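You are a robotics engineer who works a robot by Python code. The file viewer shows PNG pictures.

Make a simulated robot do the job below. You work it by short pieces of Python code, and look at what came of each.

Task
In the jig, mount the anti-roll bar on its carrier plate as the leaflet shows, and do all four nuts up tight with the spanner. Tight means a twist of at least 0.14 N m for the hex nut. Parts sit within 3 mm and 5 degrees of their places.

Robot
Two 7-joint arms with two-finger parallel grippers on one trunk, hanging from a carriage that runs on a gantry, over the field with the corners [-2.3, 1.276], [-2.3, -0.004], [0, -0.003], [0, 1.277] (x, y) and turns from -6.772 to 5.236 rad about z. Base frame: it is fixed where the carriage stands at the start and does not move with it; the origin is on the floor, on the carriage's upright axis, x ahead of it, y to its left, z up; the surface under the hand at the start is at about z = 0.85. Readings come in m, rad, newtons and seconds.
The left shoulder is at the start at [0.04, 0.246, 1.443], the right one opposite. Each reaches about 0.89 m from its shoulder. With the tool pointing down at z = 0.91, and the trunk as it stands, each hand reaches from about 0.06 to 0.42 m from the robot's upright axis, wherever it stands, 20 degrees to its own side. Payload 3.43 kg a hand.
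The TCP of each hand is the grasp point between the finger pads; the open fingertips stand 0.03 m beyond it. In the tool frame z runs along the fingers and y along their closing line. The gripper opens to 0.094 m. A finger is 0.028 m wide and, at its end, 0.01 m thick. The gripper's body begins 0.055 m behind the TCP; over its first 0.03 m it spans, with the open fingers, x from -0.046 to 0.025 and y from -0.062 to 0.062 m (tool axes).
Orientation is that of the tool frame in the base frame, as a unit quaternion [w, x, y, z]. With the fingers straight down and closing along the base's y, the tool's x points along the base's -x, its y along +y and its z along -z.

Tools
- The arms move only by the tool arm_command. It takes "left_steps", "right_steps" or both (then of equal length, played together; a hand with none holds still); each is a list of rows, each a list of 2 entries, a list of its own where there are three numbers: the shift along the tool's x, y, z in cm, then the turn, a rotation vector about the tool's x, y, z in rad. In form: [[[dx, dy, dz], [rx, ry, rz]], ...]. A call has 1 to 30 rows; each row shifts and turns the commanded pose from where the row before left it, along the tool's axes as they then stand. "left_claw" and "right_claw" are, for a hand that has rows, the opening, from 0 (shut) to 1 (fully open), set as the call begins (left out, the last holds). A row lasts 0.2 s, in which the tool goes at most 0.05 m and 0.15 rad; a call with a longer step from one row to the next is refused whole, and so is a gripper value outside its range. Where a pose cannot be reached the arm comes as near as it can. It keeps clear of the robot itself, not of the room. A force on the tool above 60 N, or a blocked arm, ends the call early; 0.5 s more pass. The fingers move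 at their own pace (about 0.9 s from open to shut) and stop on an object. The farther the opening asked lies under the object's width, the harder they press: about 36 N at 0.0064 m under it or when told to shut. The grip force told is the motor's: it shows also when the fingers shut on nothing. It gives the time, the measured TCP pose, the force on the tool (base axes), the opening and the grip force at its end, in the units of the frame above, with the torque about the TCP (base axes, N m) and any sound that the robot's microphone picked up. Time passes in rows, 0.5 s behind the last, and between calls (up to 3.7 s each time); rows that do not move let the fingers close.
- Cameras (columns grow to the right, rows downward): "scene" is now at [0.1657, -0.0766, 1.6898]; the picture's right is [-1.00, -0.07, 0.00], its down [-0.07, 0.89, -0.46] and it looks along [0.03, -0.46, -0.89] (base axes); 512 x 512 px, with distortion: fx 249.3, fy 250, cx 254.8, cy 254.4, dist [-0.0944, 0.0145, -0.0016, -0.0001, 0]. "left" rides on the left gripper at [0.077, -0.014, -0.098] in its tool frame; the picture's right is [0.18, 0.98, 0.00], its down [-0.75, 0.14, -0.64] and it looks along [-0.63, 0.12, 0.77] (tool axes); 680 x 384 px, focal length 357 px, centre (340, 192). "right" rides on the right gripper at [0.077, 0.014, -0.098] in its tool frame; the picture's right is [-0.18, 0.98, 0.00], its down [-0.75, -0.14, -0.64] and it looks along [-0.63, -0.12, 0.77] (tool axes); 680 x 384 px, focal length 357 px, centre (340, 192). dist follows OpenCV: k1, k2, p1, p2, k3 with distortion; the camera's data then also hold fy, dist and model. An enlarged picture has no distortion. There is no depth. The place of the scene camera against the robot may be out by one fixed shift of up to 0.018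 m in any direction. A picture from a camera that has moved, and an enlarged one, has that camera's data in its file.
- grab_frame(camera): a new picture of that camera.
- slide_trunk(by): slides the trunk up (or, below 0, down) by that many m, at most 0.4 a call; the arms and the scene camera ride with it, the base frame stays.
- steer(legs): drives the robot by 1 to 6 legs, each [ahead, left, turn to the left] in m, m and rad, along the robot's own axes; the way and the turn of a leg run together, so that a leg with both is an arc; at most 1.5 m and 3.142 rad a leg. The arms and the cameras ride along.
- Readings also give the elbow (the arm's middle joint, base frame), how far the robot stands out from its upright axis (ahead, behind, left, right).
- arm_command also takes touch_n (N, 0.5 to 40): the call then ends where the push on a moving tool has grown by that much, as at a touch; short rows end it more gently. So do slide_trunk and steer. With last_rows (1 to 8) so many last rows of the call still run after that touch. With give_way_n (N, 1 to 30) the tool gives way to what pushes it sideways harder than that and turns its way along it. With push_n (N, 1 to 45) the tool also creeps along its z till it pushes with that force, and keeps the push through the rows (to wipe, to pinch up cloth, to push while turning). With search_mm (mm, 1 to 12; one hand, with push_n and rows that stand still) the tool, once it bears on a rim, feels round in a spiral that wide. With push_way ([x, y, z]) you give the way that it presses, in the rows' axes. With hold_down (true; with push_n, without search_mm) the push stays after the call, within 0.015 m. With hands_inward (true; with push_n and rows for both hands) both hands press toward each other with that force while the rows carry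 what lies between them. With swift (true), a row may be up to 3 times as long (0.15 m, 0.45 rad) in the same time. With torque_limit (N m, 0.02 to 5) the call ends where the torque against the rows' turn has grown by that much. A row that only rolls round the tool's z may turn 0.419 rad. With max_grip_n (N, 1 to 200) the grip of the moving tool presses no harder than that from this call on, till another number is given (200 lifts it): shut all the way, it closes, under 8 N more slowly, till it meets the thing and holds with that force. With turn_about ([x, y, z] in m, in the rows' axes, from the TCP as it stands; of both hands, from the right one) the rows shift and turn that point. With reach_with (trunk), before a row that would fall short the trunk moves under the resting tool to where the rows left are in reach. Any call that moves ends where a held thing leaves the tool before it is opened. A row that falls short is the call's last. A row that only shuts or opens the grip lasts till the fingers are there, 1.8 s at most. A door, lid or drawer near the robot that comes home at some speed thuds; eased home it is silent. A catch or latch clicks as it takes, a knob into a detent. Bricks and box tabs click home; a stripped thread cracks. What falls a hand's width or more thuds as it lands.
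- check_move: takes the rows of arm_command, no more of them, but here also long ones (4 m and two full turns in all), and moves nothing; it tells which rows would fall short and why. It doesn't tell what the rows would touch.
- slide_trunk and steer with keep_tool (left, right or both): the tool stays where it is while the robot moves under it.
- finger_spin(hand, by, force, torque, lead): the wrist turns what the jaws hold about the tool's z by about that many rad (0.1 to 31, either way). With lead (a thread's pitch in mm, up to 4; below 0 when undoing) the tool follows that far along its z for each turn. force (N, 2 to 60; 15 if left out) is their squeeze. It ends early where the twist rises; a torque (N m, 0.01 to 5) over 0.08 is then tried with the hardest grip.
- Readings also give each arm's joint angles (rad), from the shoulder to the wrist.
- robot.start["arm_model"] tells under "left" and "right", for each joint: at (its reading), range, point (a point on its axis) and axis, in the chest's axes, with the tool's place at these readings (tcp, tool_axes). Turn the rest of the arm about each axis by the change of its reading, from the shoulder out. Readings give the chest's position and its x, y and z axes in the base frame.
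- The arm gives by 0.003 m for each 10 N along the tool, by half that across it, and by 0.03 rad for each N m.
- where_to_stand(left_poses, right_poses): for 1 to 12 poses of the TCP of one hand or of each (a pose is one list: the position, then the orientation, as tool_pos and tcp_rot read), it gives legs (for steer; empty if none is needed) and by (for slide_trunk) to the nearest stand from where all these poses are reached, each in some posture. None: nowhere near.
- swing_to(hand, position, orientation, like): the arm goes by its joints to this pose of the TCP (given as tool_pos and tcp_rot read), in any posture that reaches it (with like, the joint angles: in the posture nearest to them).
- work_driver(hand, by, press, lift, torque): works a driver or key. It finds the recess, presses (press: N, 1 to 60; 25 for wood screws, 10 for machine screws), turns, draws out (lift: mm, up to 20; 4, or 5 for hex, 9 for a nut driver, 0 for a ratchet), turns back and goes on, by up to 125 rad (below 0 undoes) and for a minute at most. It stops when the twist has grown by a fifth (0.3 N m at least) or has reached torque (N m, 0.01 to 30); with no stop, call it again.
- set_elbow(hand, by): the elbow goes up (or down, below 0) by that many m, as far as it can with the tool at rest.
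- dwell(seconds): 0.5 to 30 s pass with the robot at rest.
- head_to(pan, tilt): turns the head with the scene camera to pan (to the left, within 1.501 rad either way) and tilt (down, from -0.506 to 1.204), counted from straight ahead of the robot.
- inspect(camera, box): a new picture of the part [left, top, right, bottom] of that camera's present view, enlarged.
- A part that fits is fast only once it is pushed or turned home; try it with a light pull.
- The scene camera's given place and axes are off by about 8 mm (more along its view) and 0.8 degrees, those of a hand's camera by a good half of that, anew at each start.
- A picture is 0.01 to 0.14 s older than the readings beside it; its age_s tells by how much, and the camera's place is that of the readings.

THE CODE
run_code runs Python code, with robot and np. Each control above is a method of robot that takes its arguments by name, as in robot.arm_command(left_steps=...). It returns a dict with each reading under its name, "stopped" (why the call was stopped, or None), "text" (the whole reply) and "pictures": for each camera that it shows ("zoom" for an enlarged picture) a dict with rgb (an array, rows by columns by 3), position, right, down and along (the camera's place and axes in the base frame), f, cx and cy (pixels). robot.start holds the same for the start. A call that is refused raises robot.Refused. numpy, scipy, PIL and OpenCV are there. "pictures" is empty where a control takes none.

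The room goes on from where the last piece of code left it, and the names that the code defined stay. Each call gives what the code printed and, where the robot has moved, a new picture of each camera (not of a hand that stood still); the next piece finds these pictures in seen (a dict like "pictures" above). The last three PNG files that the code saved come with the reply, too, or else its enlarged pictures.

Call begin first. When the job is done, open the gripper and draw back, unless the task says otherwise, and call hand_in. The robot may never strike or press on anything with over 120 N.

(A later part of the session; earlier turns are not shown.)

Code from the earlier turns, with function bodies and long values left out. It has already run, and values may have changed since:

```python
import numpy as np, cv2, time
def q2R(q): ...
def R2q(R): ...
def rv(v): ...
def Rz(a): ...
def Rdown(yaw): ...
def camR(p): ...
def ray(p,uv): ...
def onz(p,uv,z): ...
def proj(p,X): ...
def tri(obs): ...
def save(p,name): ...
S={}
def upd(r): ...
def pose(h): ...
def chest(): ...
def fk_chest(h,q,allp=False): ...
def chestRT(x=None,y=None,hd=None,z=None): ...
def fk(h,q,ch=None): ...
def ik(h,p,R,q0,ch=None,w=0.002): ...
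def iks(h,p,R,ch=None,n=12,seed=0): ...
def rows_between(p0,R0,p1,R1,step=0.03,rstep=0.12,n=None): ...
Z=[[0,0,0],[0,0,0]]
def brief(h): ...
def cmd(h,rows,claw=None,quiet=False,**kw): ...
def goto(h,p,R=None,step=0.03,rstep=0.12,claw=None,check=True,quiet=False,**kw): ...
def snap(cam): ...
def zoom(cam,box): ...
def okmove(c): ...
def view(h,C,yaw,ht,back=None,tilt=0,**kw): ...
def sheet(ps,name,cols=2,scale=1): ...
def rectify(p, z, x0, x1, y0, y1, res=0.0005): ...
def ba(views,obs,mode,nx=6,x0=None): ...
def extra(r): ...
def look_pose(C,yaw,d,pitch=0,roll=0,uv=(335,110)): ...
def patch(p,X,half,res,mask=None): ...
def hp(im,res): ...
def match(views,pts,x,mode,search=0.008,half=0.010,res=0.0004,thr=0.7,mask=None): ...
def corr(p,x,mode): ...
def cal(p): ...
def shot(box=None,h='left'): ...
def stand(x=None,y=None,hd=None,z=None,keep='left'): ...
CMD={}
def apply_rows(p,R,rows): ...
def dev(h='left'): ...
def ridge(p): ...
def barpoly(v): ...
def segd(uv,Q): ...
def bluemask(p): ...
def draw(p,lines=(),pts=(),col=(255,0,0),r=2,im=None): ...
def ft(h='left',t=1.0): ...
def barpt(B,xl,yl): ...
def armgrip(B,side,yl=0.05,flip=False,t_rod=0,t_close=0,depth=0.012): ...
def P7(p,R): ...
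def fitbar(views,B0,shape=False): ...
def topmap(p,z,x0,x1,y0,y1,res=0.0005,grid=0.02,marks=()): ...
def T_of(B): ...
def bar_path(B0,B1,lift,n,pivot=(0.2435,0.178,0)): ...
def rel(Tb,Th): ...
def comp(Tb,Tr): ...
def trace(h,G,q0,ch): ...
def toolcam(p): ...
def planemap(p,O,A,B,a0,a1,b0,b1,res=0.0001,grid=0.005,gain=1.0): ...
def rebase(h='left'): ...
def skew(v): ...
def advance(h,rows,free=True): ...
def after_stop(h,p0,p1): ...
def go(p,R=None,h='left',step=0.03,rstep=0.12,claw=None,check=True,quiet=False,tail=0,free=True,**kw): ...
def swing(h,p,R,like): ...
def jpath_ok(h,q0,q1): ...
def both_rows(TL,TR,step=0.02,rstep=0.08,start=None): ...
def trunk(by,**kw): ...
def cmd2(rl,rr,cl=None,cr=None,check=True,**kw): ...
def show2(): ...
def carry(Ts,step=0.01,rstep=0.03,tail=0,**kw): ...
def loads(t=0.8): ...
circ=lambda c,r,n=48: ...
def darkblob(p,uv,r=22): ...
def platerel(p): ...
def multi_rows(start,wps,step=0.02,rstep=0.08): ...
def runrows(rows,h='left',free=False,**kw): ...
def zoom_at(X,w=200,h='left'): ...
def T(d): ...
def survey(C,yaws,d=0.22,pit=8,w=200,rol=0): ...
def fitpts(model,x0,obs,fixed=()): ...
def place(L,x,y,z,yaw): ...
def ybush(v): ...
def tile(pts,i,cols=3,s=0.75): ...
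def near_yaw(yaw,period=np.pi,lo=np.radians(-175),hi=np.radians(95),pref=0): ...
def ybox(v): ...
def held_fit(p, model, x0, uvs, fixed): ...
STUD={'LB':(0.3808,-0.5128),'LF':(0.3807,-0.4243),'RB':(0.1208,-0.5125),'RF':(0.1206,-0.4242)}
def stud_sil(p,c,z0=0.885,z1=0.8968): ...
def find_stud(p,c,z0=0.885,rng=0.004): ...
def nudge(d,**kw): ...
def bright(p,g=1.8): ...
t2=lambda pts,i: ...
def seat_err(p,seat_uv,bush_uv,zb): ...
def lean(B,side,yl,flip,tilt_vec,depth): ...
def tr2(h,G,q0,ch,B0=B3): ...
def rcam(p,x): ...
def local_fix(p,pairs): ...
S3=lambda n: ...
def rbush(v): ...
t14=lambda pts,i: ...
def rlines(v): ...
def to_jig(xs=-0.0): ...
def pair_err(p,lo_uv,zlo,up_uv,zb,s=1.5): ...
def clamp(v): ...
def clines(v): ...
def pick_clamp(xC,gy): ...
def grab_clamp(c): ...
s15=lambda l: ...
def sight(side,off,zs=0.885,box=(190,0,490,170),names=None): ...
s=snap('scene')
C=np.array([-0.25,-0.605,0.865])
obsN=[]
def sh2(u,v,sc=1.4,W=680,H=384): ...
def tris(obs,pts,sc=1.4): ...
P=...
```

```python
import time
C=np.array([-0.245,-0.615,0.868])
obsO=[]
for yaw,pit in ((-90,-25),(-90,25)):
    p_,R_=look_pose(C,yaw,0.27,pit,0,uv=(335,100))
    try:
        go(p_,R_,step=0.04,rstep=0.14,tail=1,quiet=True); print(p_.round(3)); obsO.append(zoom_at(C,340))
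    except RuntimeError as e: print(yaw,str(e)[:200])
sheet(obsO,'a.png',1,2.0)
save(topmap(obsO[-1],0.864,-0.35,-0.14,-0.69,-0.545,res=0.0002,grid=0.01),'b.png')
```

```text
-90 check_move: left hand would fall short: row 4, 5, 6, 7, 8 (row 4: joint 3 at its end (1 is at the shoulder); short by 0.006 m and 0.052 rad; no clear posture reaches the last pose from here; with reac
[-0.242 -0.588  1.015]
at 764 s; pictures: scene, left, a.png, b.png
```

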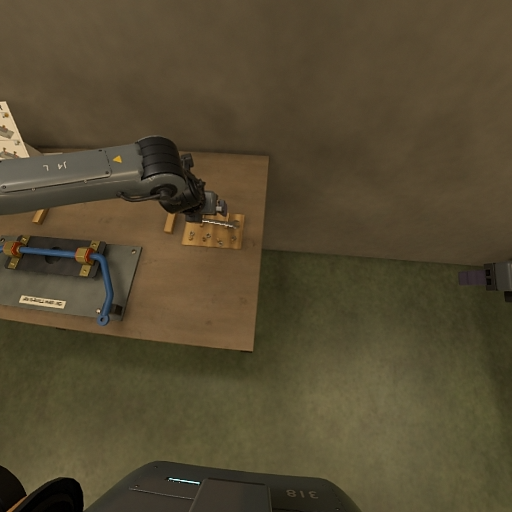

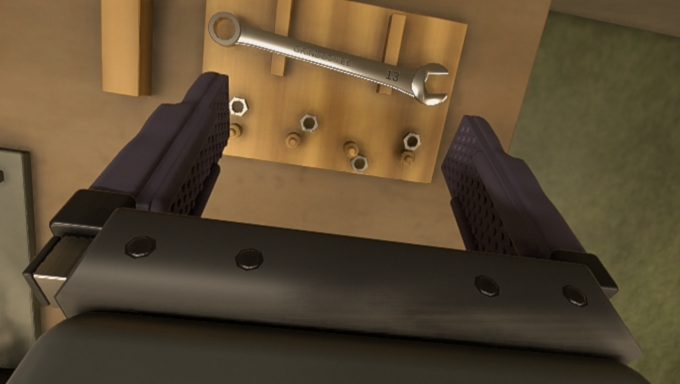

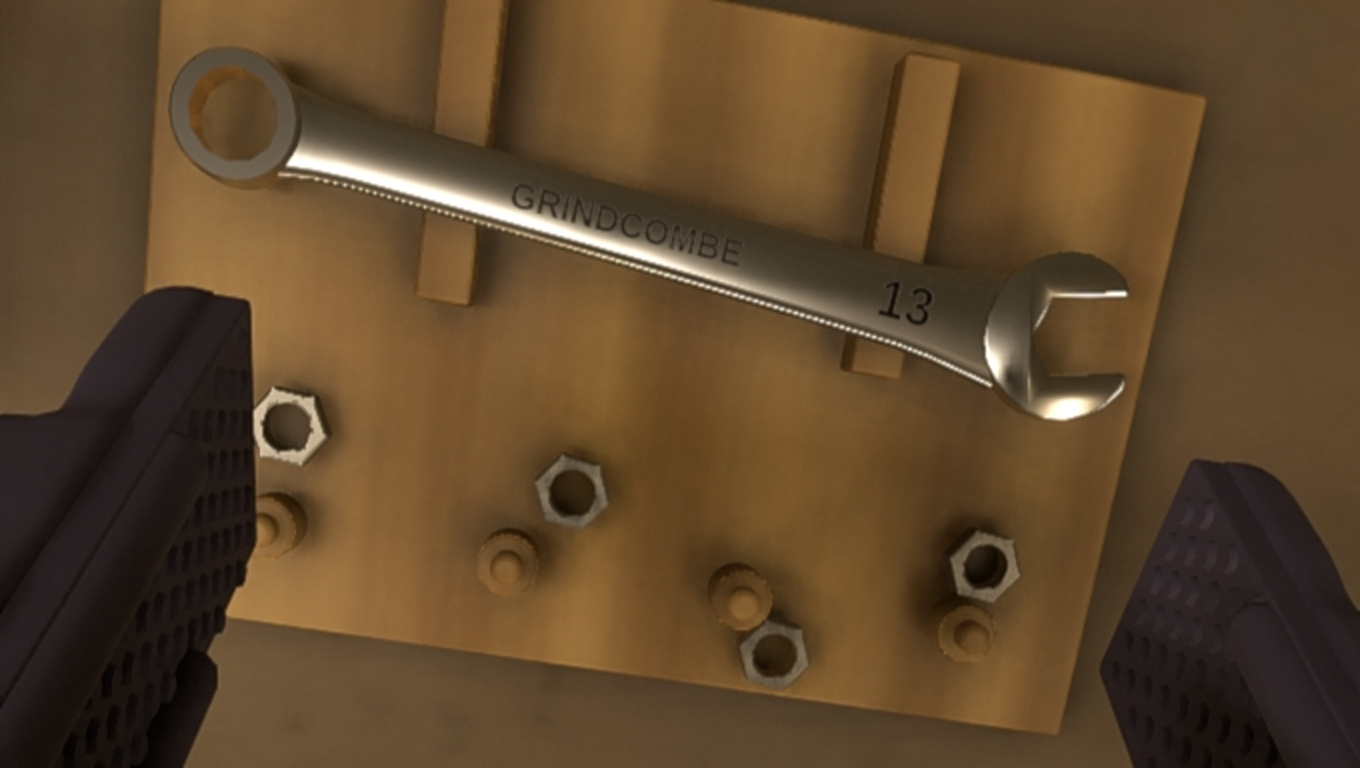

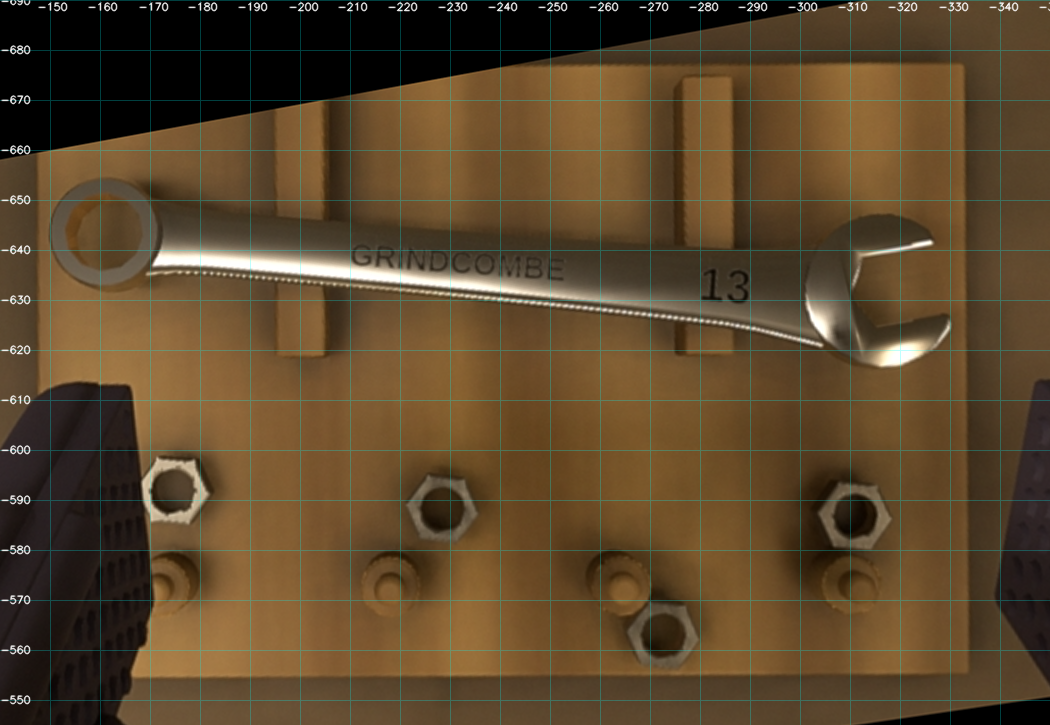

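```python
from scipy.ndimage import map_coordinates, gaussian_filter
def hexpts(c,z,a,af=0.013):
    r=af/np.sqrt(3); t=a+np.arange(7)*np.pi/3
    return np.c_[c[0]+r*np.cos(t),c[1]+r*np.sin(t),np.full(7,z)]
def ring(c,z,r,n=32):
    t=np.linspace(0,2*np.pi,n+1); return np.c_[c[0]+r*np.cos(t),c[1]+r*np.sin(t),np.full(n+1,z)]
def nutlines(c,z,a,th=0.0065):
    return [hexpts(c,z,a),ring(c,z,0.0043),hexpts(c,z-th,a)]
def ov(p,lines,g=1.0,col=(0,255,0),sc=2):
    im=np.clip(p['rgb'].astype(np.float32)*g,0,255).astype(np.uint8); im=cv2.resize(im,None,fx=sc,fy=sc,interpolation=cv2.INTER_CUBIC)
    o=im.copy()
    for L in lines:
        uv=(proj(p,L)+0.5)*sc-0.5; cv2.polylines(o,[(uv*16).round().astype(np.int32)],False,col,1,cv2.LINE_AA,4)
    return cv2.addWeighted(o,0.7,im,0.3,0)
def fit_nut(p,c0,z,a0,rng=0.002):
    a=p['rgb'].astype(np.float32); 
    g=gaussian_filter(a[...,2]/(a[...,0]+10),1.0)   # steel is grey, wood/brass is yellow
    l=gaussian_filter(np.log(a.sum(2)+30),1.0)
    def samp(im,X): uv=proj(p,X); return map_coordinates(im,[uv[:,1],uv[:,0]],order=1,mode='nearest')
    s=np.linspace(0.15,0.85,6)[:,None,None]
    def edge(c,aa,af):
        H=hexpts(c,z,aa,af); return (H[:-1]*(1-s)+H[1:]*s).reshape(-1,3)
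    def sc(x):
        c=x[:2]; i,o=edge(c,x[2],0.0124),edge(c,x[2],0.0136); ri,ro=ring(c,z,0.0039)[:-1],ring(c,z,0.0048)[:-1]
        return -((samp(g,i)-samp(g,o)).mean()*2+np.abs(samp(l,i)-samp(l,o)).mean()+(samp(l,ro)-samp(l,ri)).mean()+(samp(g,ro)-samp(g,ri)).mean())
    gg=np.arange(-rng,rng+1e-9,0.0004)
    best=min((sc(np.array([c0[0]+i,c0[1]+j,a0+k])),c0[0]+i,c0[1]+j,a0+k) for i in gg for j in gg for k in (-0.15,0,0.15))
    x=np.array(best[1:])
    for st in (0.0002,0.0001,0.00005):
        best=min((sc(x+[i*st,j*st,k*st*200]),*(x+[i*st,j*st,k*st*200])) for i in(-2,-1,0,1,2) for j in(-2,-1,0,1,2) for k in(-2,-1,0,1,2)); x=np.array(best[1:])
    return x,-best[0]
NUT={'N1':(-0.1746,-0.5925),'N2':(-0.2278,-0.5886),'N3':(-0.272,-0.5632),'N4':(-0.3105,-0.587)}
for k,c in NUT.items():
    x,s_=fit_nut(obsO[-1],c,0.8645,0); print(k,x[:2].round(4),np.degrees(x[2]).round(1),round(s_,2))
def tcp_for(c,yaw,e,z):
    y=np.radians(yaw); return np.array([c[0]-e*np.cos(y),c[1]-e*np.sin(y),z])
go([-0.23,-0.59,1.0],Rdown(np.radians(-20)),step=0.04,rstep=0.14,quiet=True)
go(tcp_for(NUT['N2'],60,0.007,0.96),Rdown(np.radians(60)),step=0.03,rstep=0.14,claw=0.25,quiet=True)
go(tcp_for(NUT['N2'],60,0.007,0.925),step=0.01,tail=1)
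p=zoom_at([*NUT['N2'],0.8645],130)
x,s_=fit_nut(p,NUT['N2'],0.8645,0); print(x[:2].round(4),np.degrees(x[2]).round(1),round(s_,2))
save(ov(p,nutlines(x[:2],0.8645,x[2]),1.3),'a.png')
```

```text
N1 [-0.1746 -0.5918] -5.7 1.73
N2 [-0.2284 -0.5882] -8.0 1.37
N3 [-0.2726 -0.5631] -5.2 1.13
N4 [-0.3108 -0.5869] -5.7 1.71
left: p=[-0.2331 -0.5945  0.9247] yaw=59.7 z=[-0.002   0.0035 -1.    ] F=[0.2, 1.0, 0.0] M=[-0.01, 0.03, 0.02] open=0.0233 grip=0.0 q=[1.552, 0.302, -1.979, 1.087, -1.192, 0.175, 1.866] stopped=None dev mm=[-1.5  0.1 -0.3] mrad=[ 3.  1. -4.]
[-0.227  -0.5869] -7.4 1.6
at 770 s; pictures: scene, left, a.png
```

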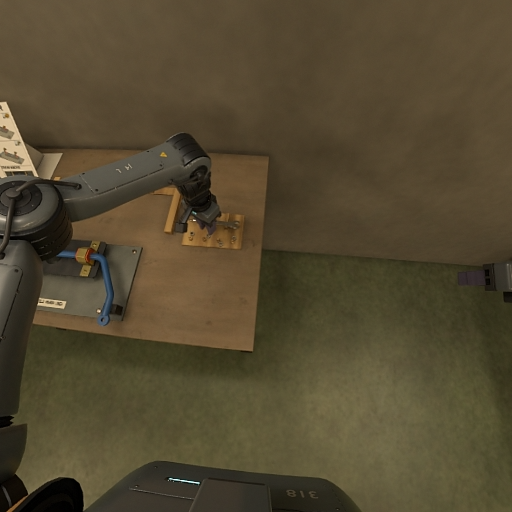

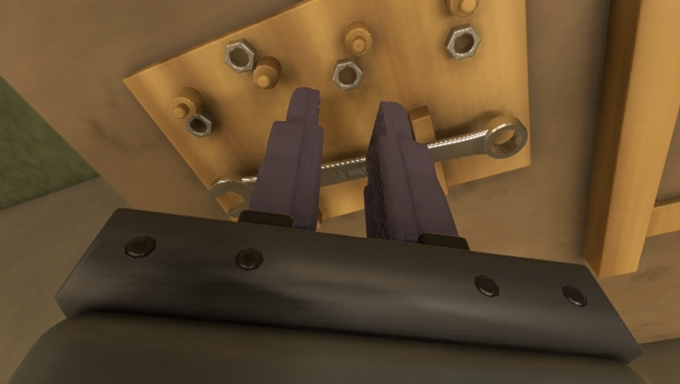

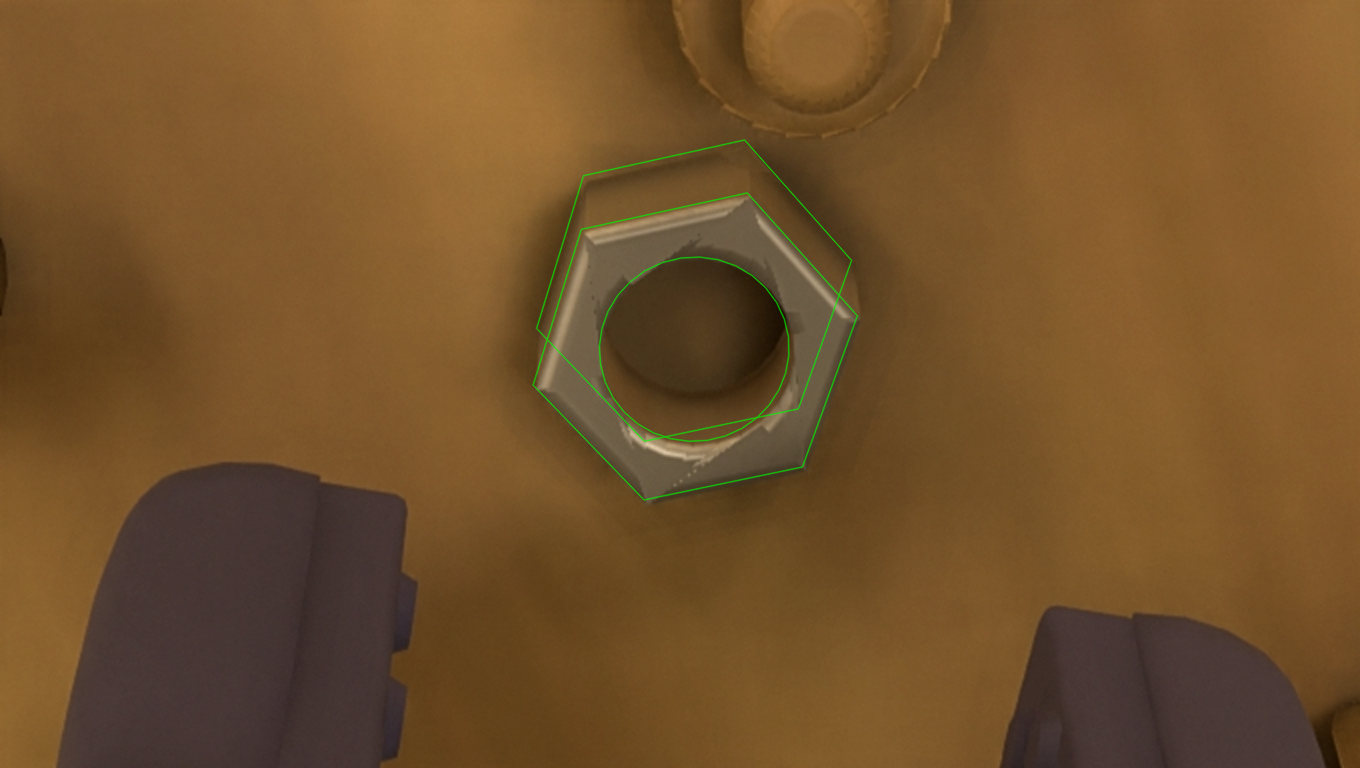

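```python
FL=np.diag([1,-1,-1.])
def upr(p):
    t=toolcam(p); q=dict(t); q['position']=FL@t['position']; q['right'],q['down'],q['along']=(FL@camR(t)).T; q['rgb']=p['rgb']; return q
def tshot(X,w=130):
    # zoom on a point given in the upright tool frame
    if 'FULLT' not in globals(): globals()['FULLT']=upr(shot())
    u,v=proj(FULLT,np.array(X,float))[0]; hh=w*384/680
    l=int(np.clip(u-w/2,0,680-w)); t=int(np.clip(v-hh/2,0,384-hh)); return shot([l,t,l+w,t+hh])
def nut_tool(zt,c0=(0.007,0),a0=0,w=130,rng=0.003,name='a.png',g=1.3):
    p=tshot([c0[0],c0[1],zt],w); q=upr(p); x,s_=fit_nut(q,c0,zt,a0,rng)
    print('nut in tool: mm',(x[:2]*1000).round(2),'deg',np.degrees(x[2]).round(1),'score',round(s_,2))
    if name: save(ov(q,nutlines(x[:2],zt,x[2]),g),name)
    return x,q
go(tcp_for((-0.2277,-0.5878),53,0.007,0.902),Rdown(np.radians(53)),step=0.008,tail=1,claw=0.22)
x,q=nut_tool(0.8642-CMD['left'][0][2])
```

```text
left: p=[-0.2329 -0.5922  0.9021] yaw=53.0 z=[-0.0018 -0.0054 -1.    ] F=[0.1, 0.3, -0.2] M=[-0.02, 0.01, -0.03] open=0.021 grip=0.0 q=[1.522, 0.293, -2.009, 1.079, -1.141, 0.162, 1.759] stopped=None dev mm=[-0.8  1.1  0.1] mrad=[-5.  1. -0.]
nut in tool: mm [ 7.5 -1.3] deg 0.0 score 1.76
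at 771 s; pictures: scene, left, a.png
```

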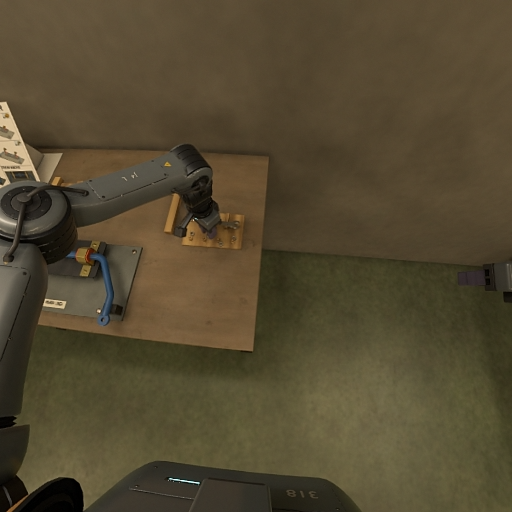

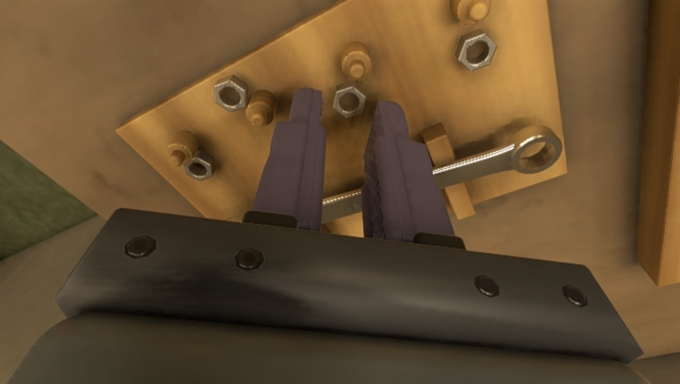

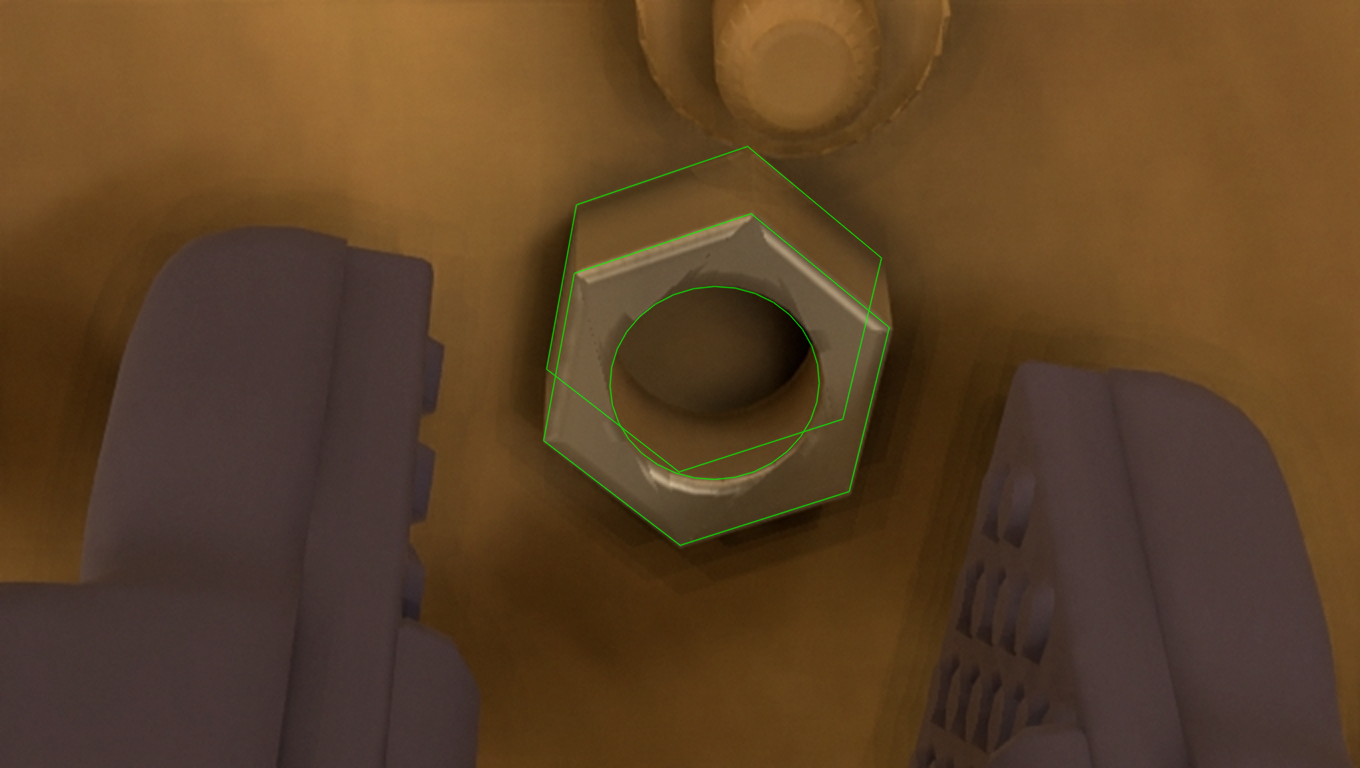

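```python
def tn(dx,dy,dz=0,**kw):
    R=CMD['left'][1]; y=np.arctan2(R[1,0],R[0,0]); return nudge(Rz(y)@[dx,dy,dz],**kw)
tn(0.0005,-0.0013,quiet=True)
tn(0,0,-0.010,step=0.004,touch_n=2)
r=tn(0,0,-0.007,step=0.001,touch_n=2)
print(ft())
x,q=nut_tool(-0.0238)
```

```text
left: p=[-0.231  -0.5932  0.891 ] yaw=53.1 z=[-0.0018 -0.0054 -1.    ] F=[0.4, 0.0, -0.5] M=[0.0, -0.03, -0.01] open=0.021 grip=0.1 q=[1.501, 0.283, -2.014, 1.047, -1.129, 0.162, 1.744] stopped=None dev mm=[-0.3  0.4 -1. ] mrad=[-5.  1.  2.]
   note: stopped in row 7 (left hand): the force on the tool changed by as much as was asked; the commanded pose now lies on the row's line, as far along as the tool got
left: p=[-0.2313 -0.5946  0.8877] yaw=53.0 z=[-0.0018 -0.0054 -1.    ] F=[0.1, 0.5, 0.3] M=[0.04, 0.01, -0.01] open=0.0211 grip=0.0 q=[1.494, 0.278, -2.014, 1.037, -1.126, 0.162, 1.742] stopped=stopped in row 7 (left hand): the force on the tool changed by as much as was asked; the commanded pose now lies on the row's line, as far along as the tool got dev mm=[-0.6 -1.   0. ] mrad=[-5.  1. -0.]
(array([-0.2, -0.5,  0.1]), array([0.02, 0.01, 0.  ]))
nut in tool: mm [7.6  1.25] deg 0.6 score 2.01
at 776 s; pictures: scene, left, a.png
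```

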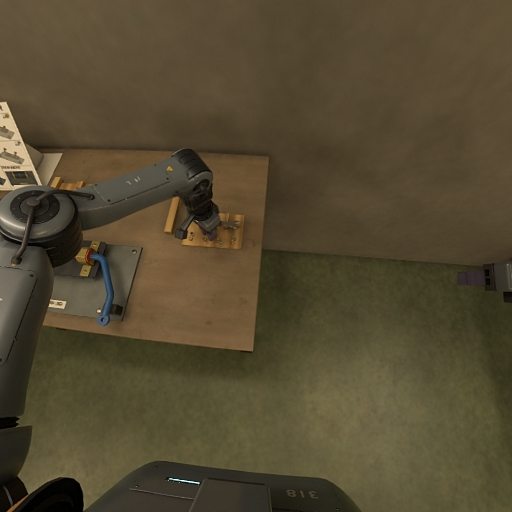

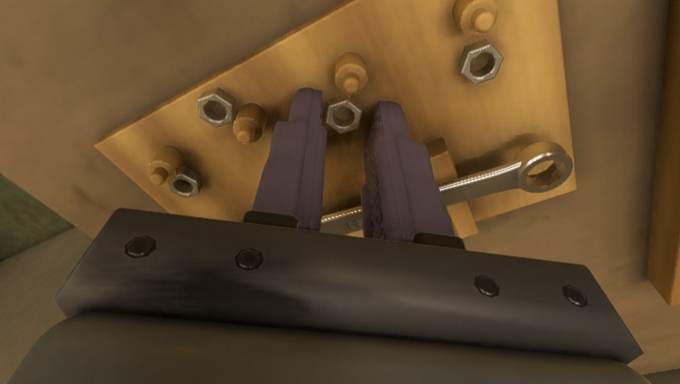

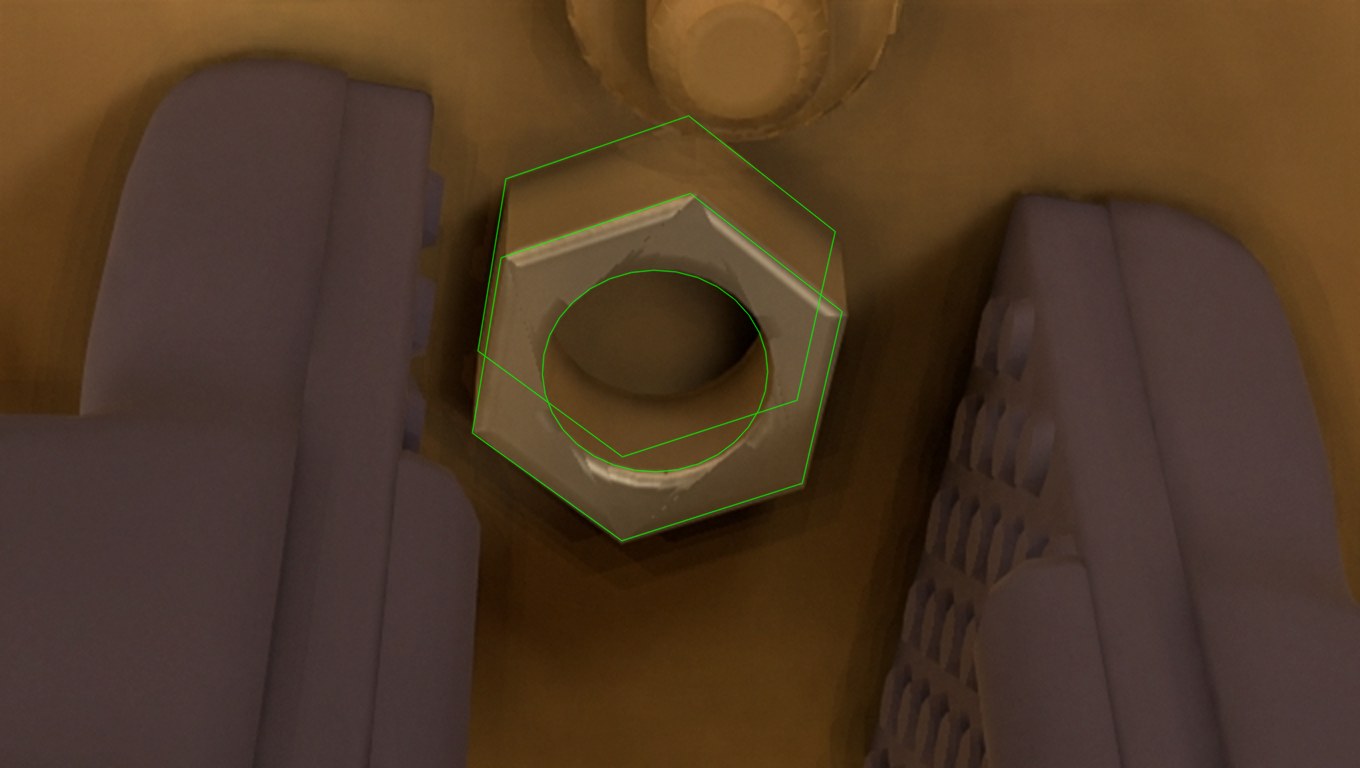

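```python
tn(0,0.0008,0.0008,step=0.002,quiet=True)
cmd('left',[Z]*8,claw=0,max_grip_n=15)
x,q=nut_tool(-0.0245,name=None); im1=ov(q,nutlines(x[:2],-0.0245,x[2]),1.3,sc=1)
tn(0,0,0.03,step=0.006)
x,q=nut_tool(-0.0245,name=None); im2=ov(q,nutlines(x[:2],-0.0245,x[2]),1.3,sc=1)
sheet([im1,im2],'a.png',1,1.5)
```

```text
left: p=[-0.2309 -0.5952  0.8894] yaw=53.0 z=[-0.0018 -0.0054 -1.    ] F=[0.5, 0.0, -0.3] M=[0.02, 0.04, -0.01] open=0.0125 grip=12.4 q=[1.496, 0.279, -2.012, 1.04, -1.127, 0.161, 1.742] stopped=None
nut in tool: mm [ 8.6 -0.3] deg 1.1 score 1.46
left: p=[-0.2315 -0.594   0.9179] yaw=53.0 z=[ 0.  0. -1.] F=[-0.2, 0.6, 0.0] M=[-0.01, 0.0, -0.01] open=0.0125 grip=12.3 q=[1.543, 0.305, -1.984, 1.094, -1.18, 0.166, 1.754] stopped=None dev mm=[-0.1 -0.8 -0.6] mrad=[ 0. -0. -0.]
nut in tool: mm [ 8.65 -0.2 ] deg 1.1 score 0.55
at 781 s; pictures: scene, left, a.png
```

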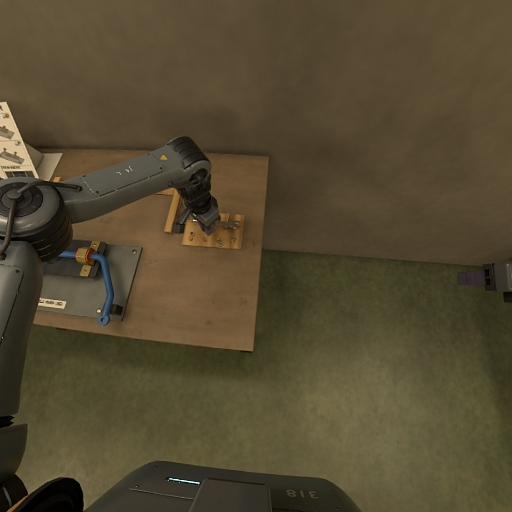

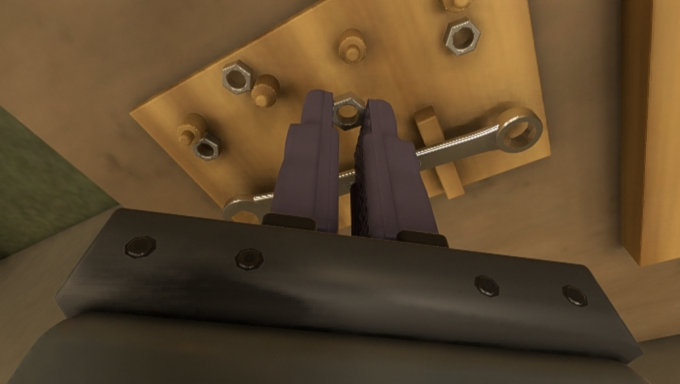

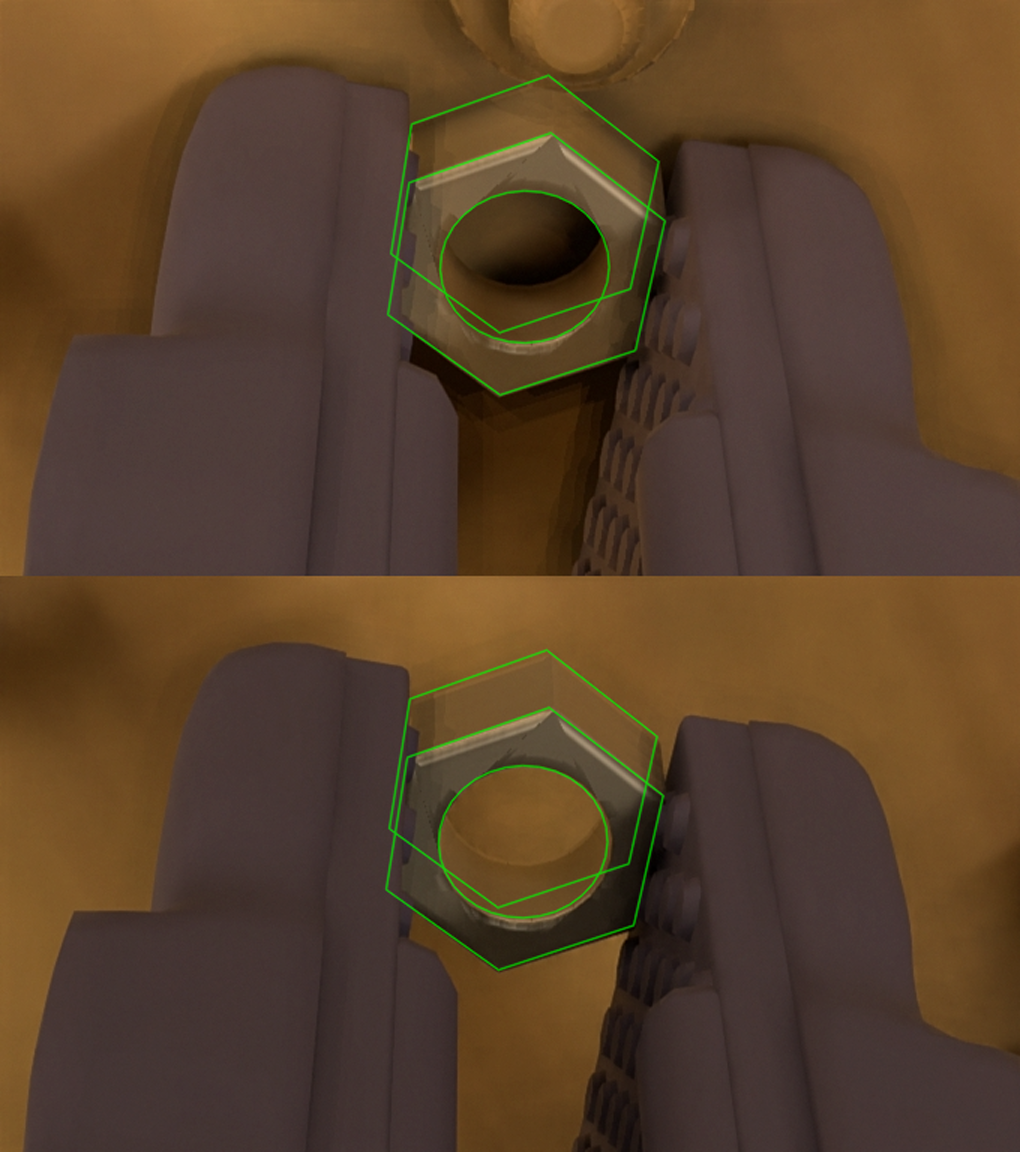

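```python
NT=np.array([0.0086,-0.0002])
tn(0,0,0.11,step=0.03,quiet=True)
go([-0.23,-0.44,1.04],Rdown(np.radians(-90)),step=0.03,rstep=0.14)
to_jig(-0.05)
c=STUD['RF']
go(tcp_for(c,-90,NT[0],1.0),Rdown(np.radians(-90)),step=0.03,quiet=True)
go(tcp_for(c,-90,NT[0],0.950),step=0.015,tail=1)
p=tshot([0.0086,0,-0.035],150)
d,sc_=find_stud(p,c,0.885); print(d,sc_)
save(ov(p,[ring(c,0.897,0.0031),ring(c,0.888,0.004)],1.5),'a.png')
```

```text
left: p=[-0.2283 -0.4407  1.0396] yaw=-90.2 z=[ 0.0028 -0.     -1.    ] F=[-0.8, 0.2, -0.1] M=[0.01, 0.01, 0.0] open=0.0125 grip=12.3 q=[2.054, 0.545, -2.211, 2.002, -1.068, 0.223, -0.192] stopped=None dev mm=[ 0.7 -0.3 -0.2] mrad=[ 0. -3. -2.]
stand [-0.0514, 0.0018, -1.578] [-0.048, 0.0004, 1.307]
left: p=[ 0.1197 -0.4159  0.9498] yaw=-90.2 z=[ 0.0028 -0.     -1.    ] F=[1.2, -0.1, 0.0] M=[0.01, -0.01, 0.02] open=0.0125 grip=12.0 q=[1.831, 0.538, -2.218, 1.99, -1.018, 0.007, -0.188] stopped=None dev mm=[-0.6 -0.2 -0.1] mrad=[-0. -1. -1.]
[-0.0034 -0.0048] 0.9815867735058343
at 791 s; pictures: scene, right, left, a.png
```

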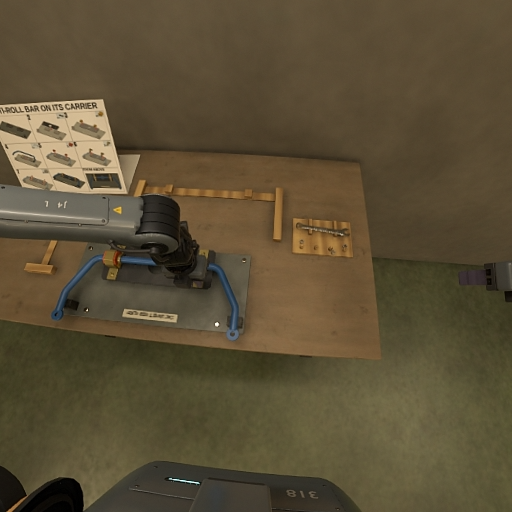

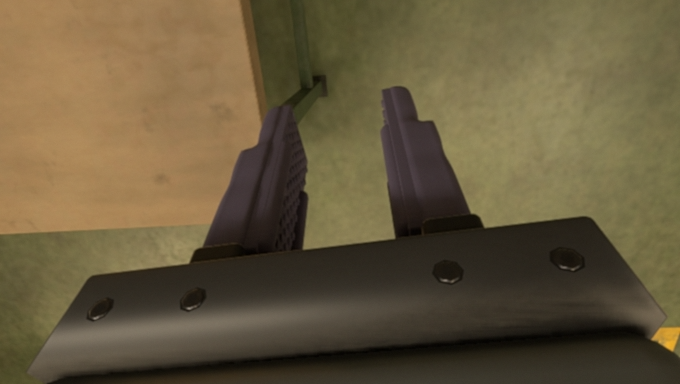

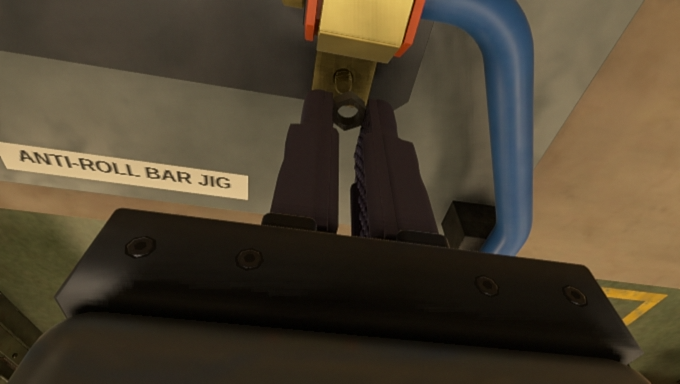

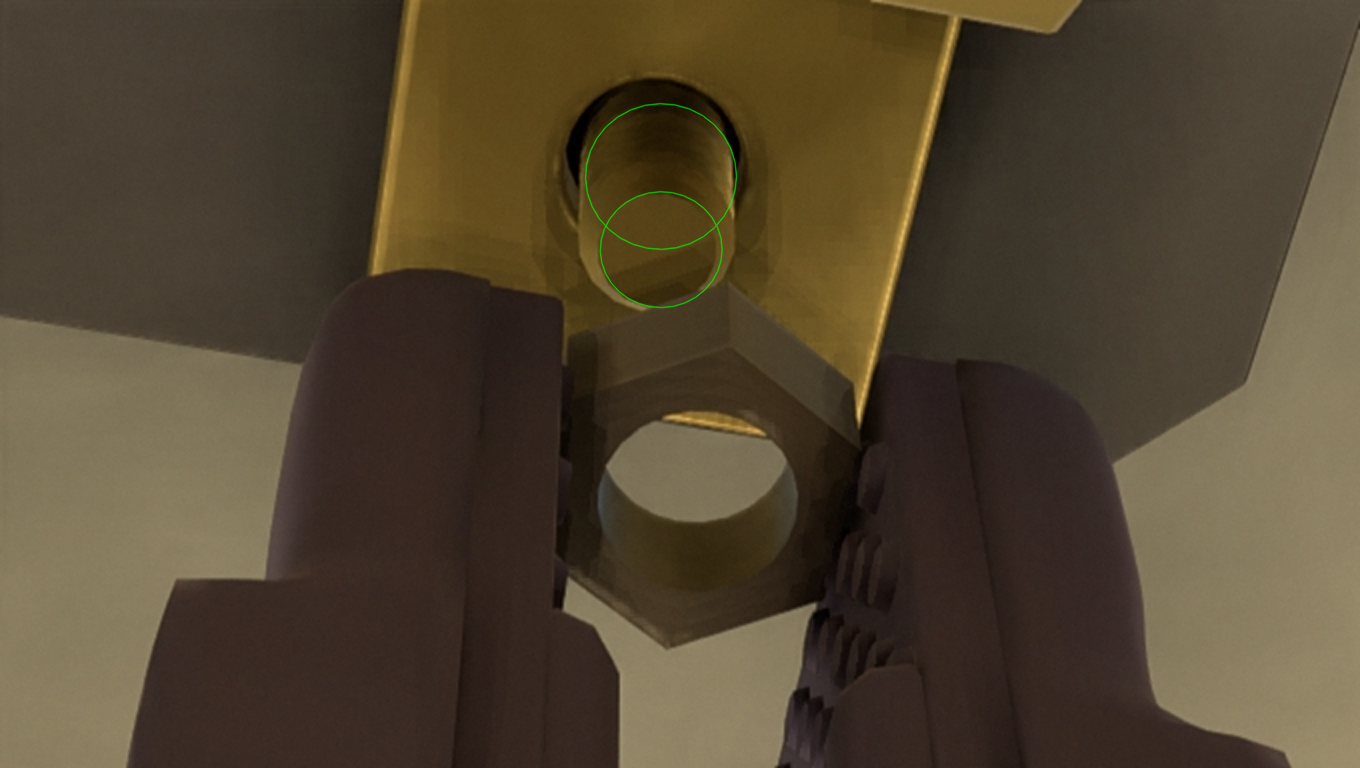

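```python
q=upr(p); print(onz(q,(657/2,247/2),0.897-0.950)*1000)
tn(0,0,-0.017,step=0.005,touch_n=3)
p=tshot([0.0086,0,-0.030],110); q=upr(p); zt=CMD['left'][0][2]
save(ov(q,[ring(NT,0.897-zt,0.0031),ring(NT,0.888-zt,0.004),hexpts(NT,-0.0245,0.019),ring(NT,-0.0245,0.0043),ring(NT,-0.031,0.0043)],1.8),'a.png')
```

```text
[  7.2729   1.1337 -53.    ]
left: p=[ 0.1201 -0.416   0.9327] yaw=-90.2 z=[ 0.      0.0028 -1.    ] F=[-0.7, 0.1, 0.4] M=[-0.01, -0.02, 0.0] open=0.0125 grip=12.1 q=[1.758, 0.553, -2.182, 1.96, -1.04, -0.037, -0.222] stopped=None dev mm=[-0.2 -0.3 -0.2] mrad=[ 3.  2. -1.]
at 792 s; pictures: scene, left, a.png
```

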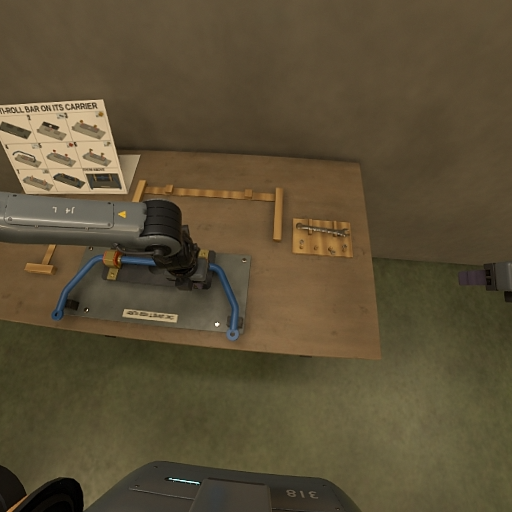

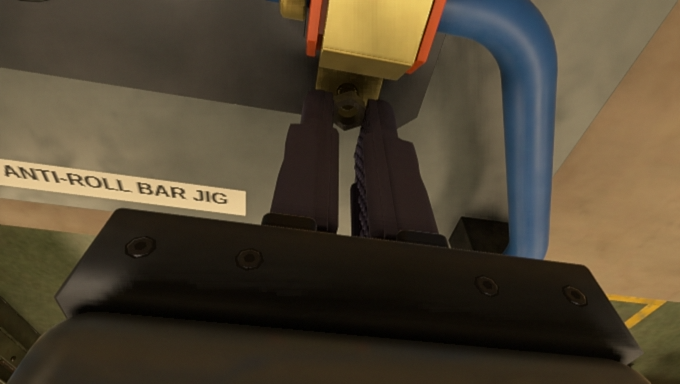

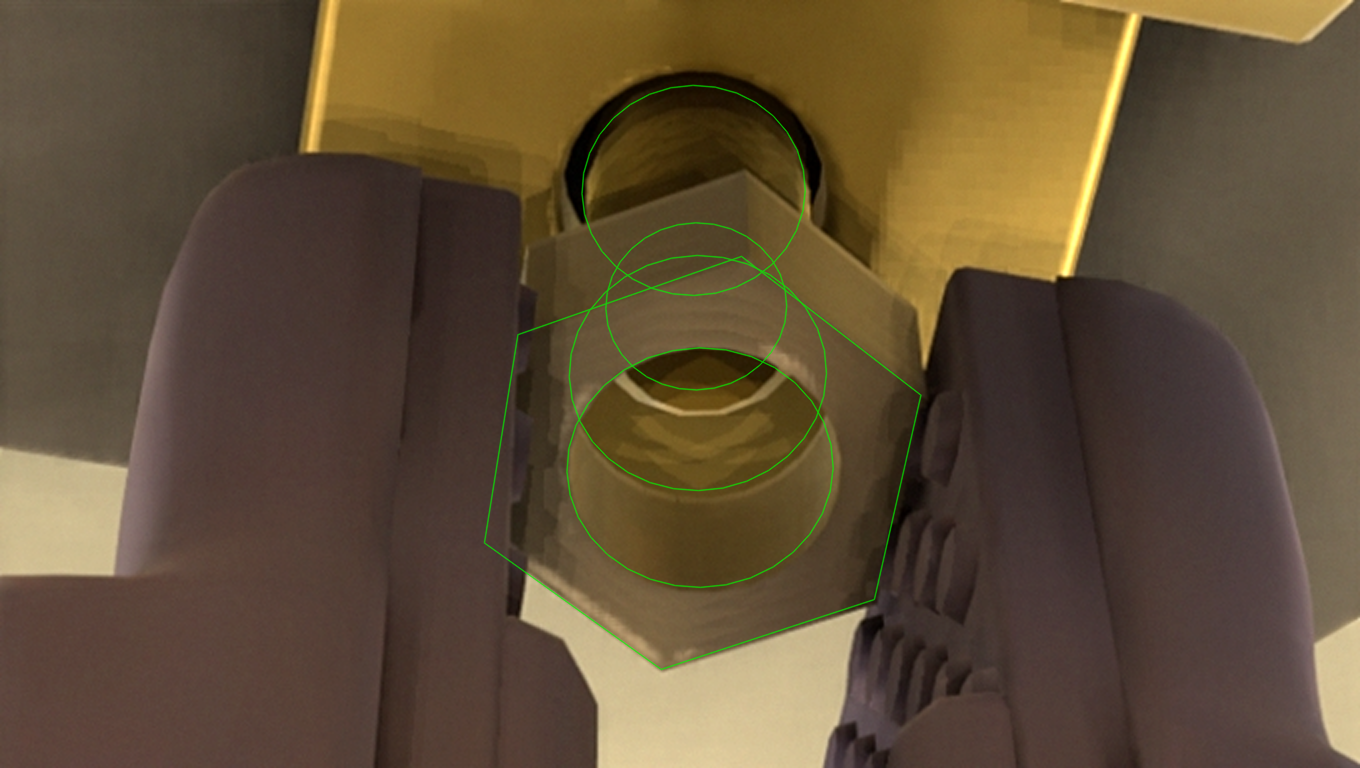

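```python
tn(-0.0005,0,0,quiet=True)
r=tn(0,0,-0.009,step=0.0007,touch_n=2.5)
print(ft())
p=tshot([0.0086,0,-0.030],110); q=upr(p); zt=CMD['left'][0][2]; print(zt)
save(ov(q,[ring(NT,0.897-zt,0.0031),ring(NT,0.888-zt,0.004),hexpts(NT,-0.0245,0.019)],1.8),'a.png')
```

```text
note: stopped in row 7 (left hand): the force on the tool changed by as much as was asked; the commanded pose now lies on the row's line, as far along as the tool got
left: p=[ 0.1198 -0.4155  0.93  ] yaw=-90.1 z=[ 0.0014  0.0014 -1.    ] F=[0.0, 0.7, 0.5] M=[0.02, 0.0, 0.0] open=0.0125 grip=12.8 q=[1.751, 0.55, -2.182, 1.958, -1.038, -0.044, -0.22] stopped=stopped in row 7 (left hand): the force on the tool changed by as much as was asked; the commanded pose now lies on the row's line, as far along as the tool got dev mm=[-0.5 -0.3  0. ] mrad=[1. 0. 0.]
(array([-0.3, -0.4, -0.1]), array([ 0.03, -0.02, -0.01]))
0.93
at 796 s; pictures: scene, left, a.png
```

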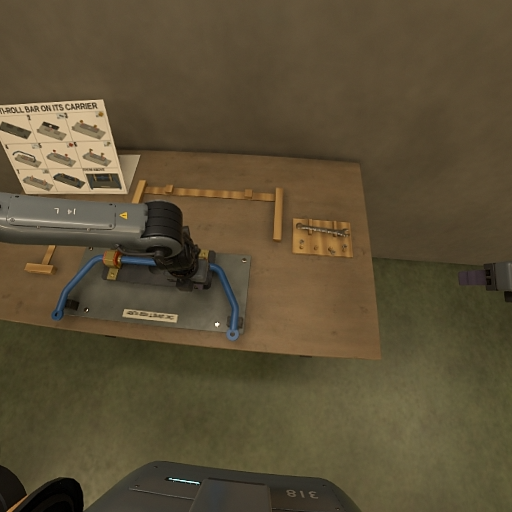

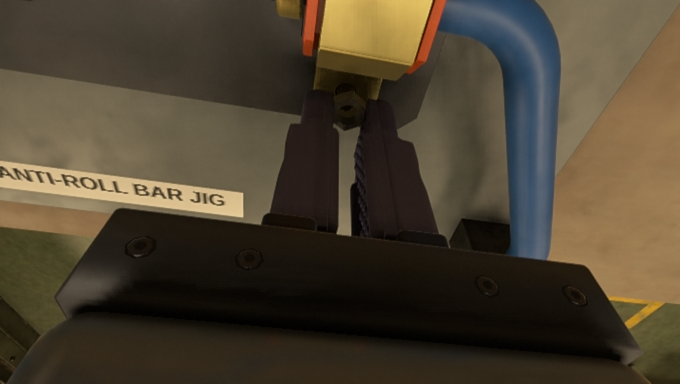

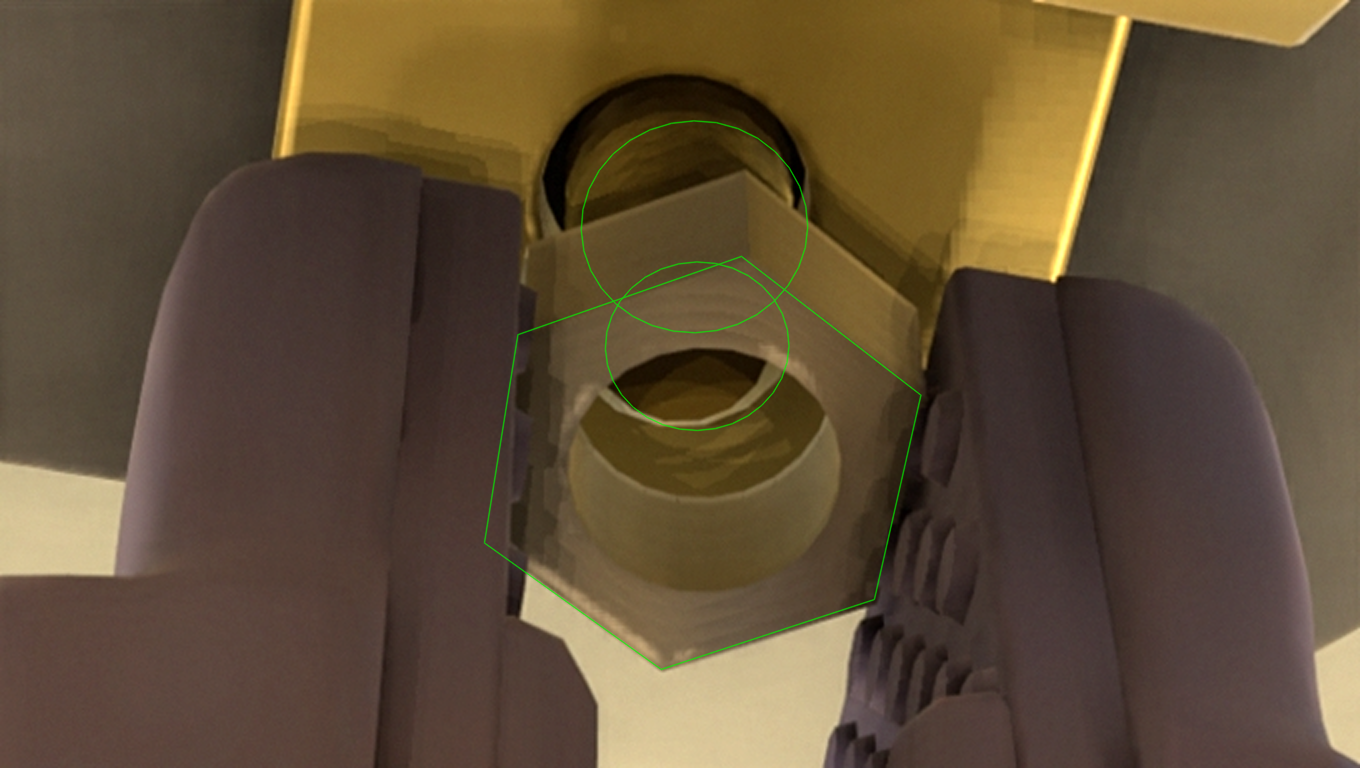

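```python
tn(0.0005,0.0006,0,quiet=True,tail=1)
ims=[]
def view(w=110,sc=1,g=1.8):
    p=tshot([NT[0],0,-0.030],w); q=upr(p); zt=CMD['left'][0][2]
    return ov(q,[ring(NT,0.897-zt,0.0031),ring(NT,0.888-zt,0.004)],g,sc=sc)
ims.append(view())
for k in range(3):
    tn(0,0,-0.001,step=0.0005,quiet=True)
    F,M=ft(); print(CMD['left'][0].round(4),S['left_tool_pos'] if 'left_tool_pos' in S else pose('left')[0],F,M)
    ims.append(view())
    if F[2]>3: break
sheet(ims,'a.png',2,1.3)
```

```text
[ 0.1209 -0.4157  0.929 ] [0.1187, -0.4164, 0.9298] [ 0.4 -0.7  0.7] [-0.03  0.   -0.03]
[ 0.1209 -0.4157  0.928 ] [0.1198, -0.4179, 0.9273] [0.  0.2 0. ] [-0.02 -0.04  0.02]
[ 0.1209 -0.4157  0.927 ] [0.1196, -0.4172, 0.9261] [ 2.4  1.3 -0.3] [ 0.01 -0.06  0.  ]
at 802 s; pictures: scene, left, a.png
```

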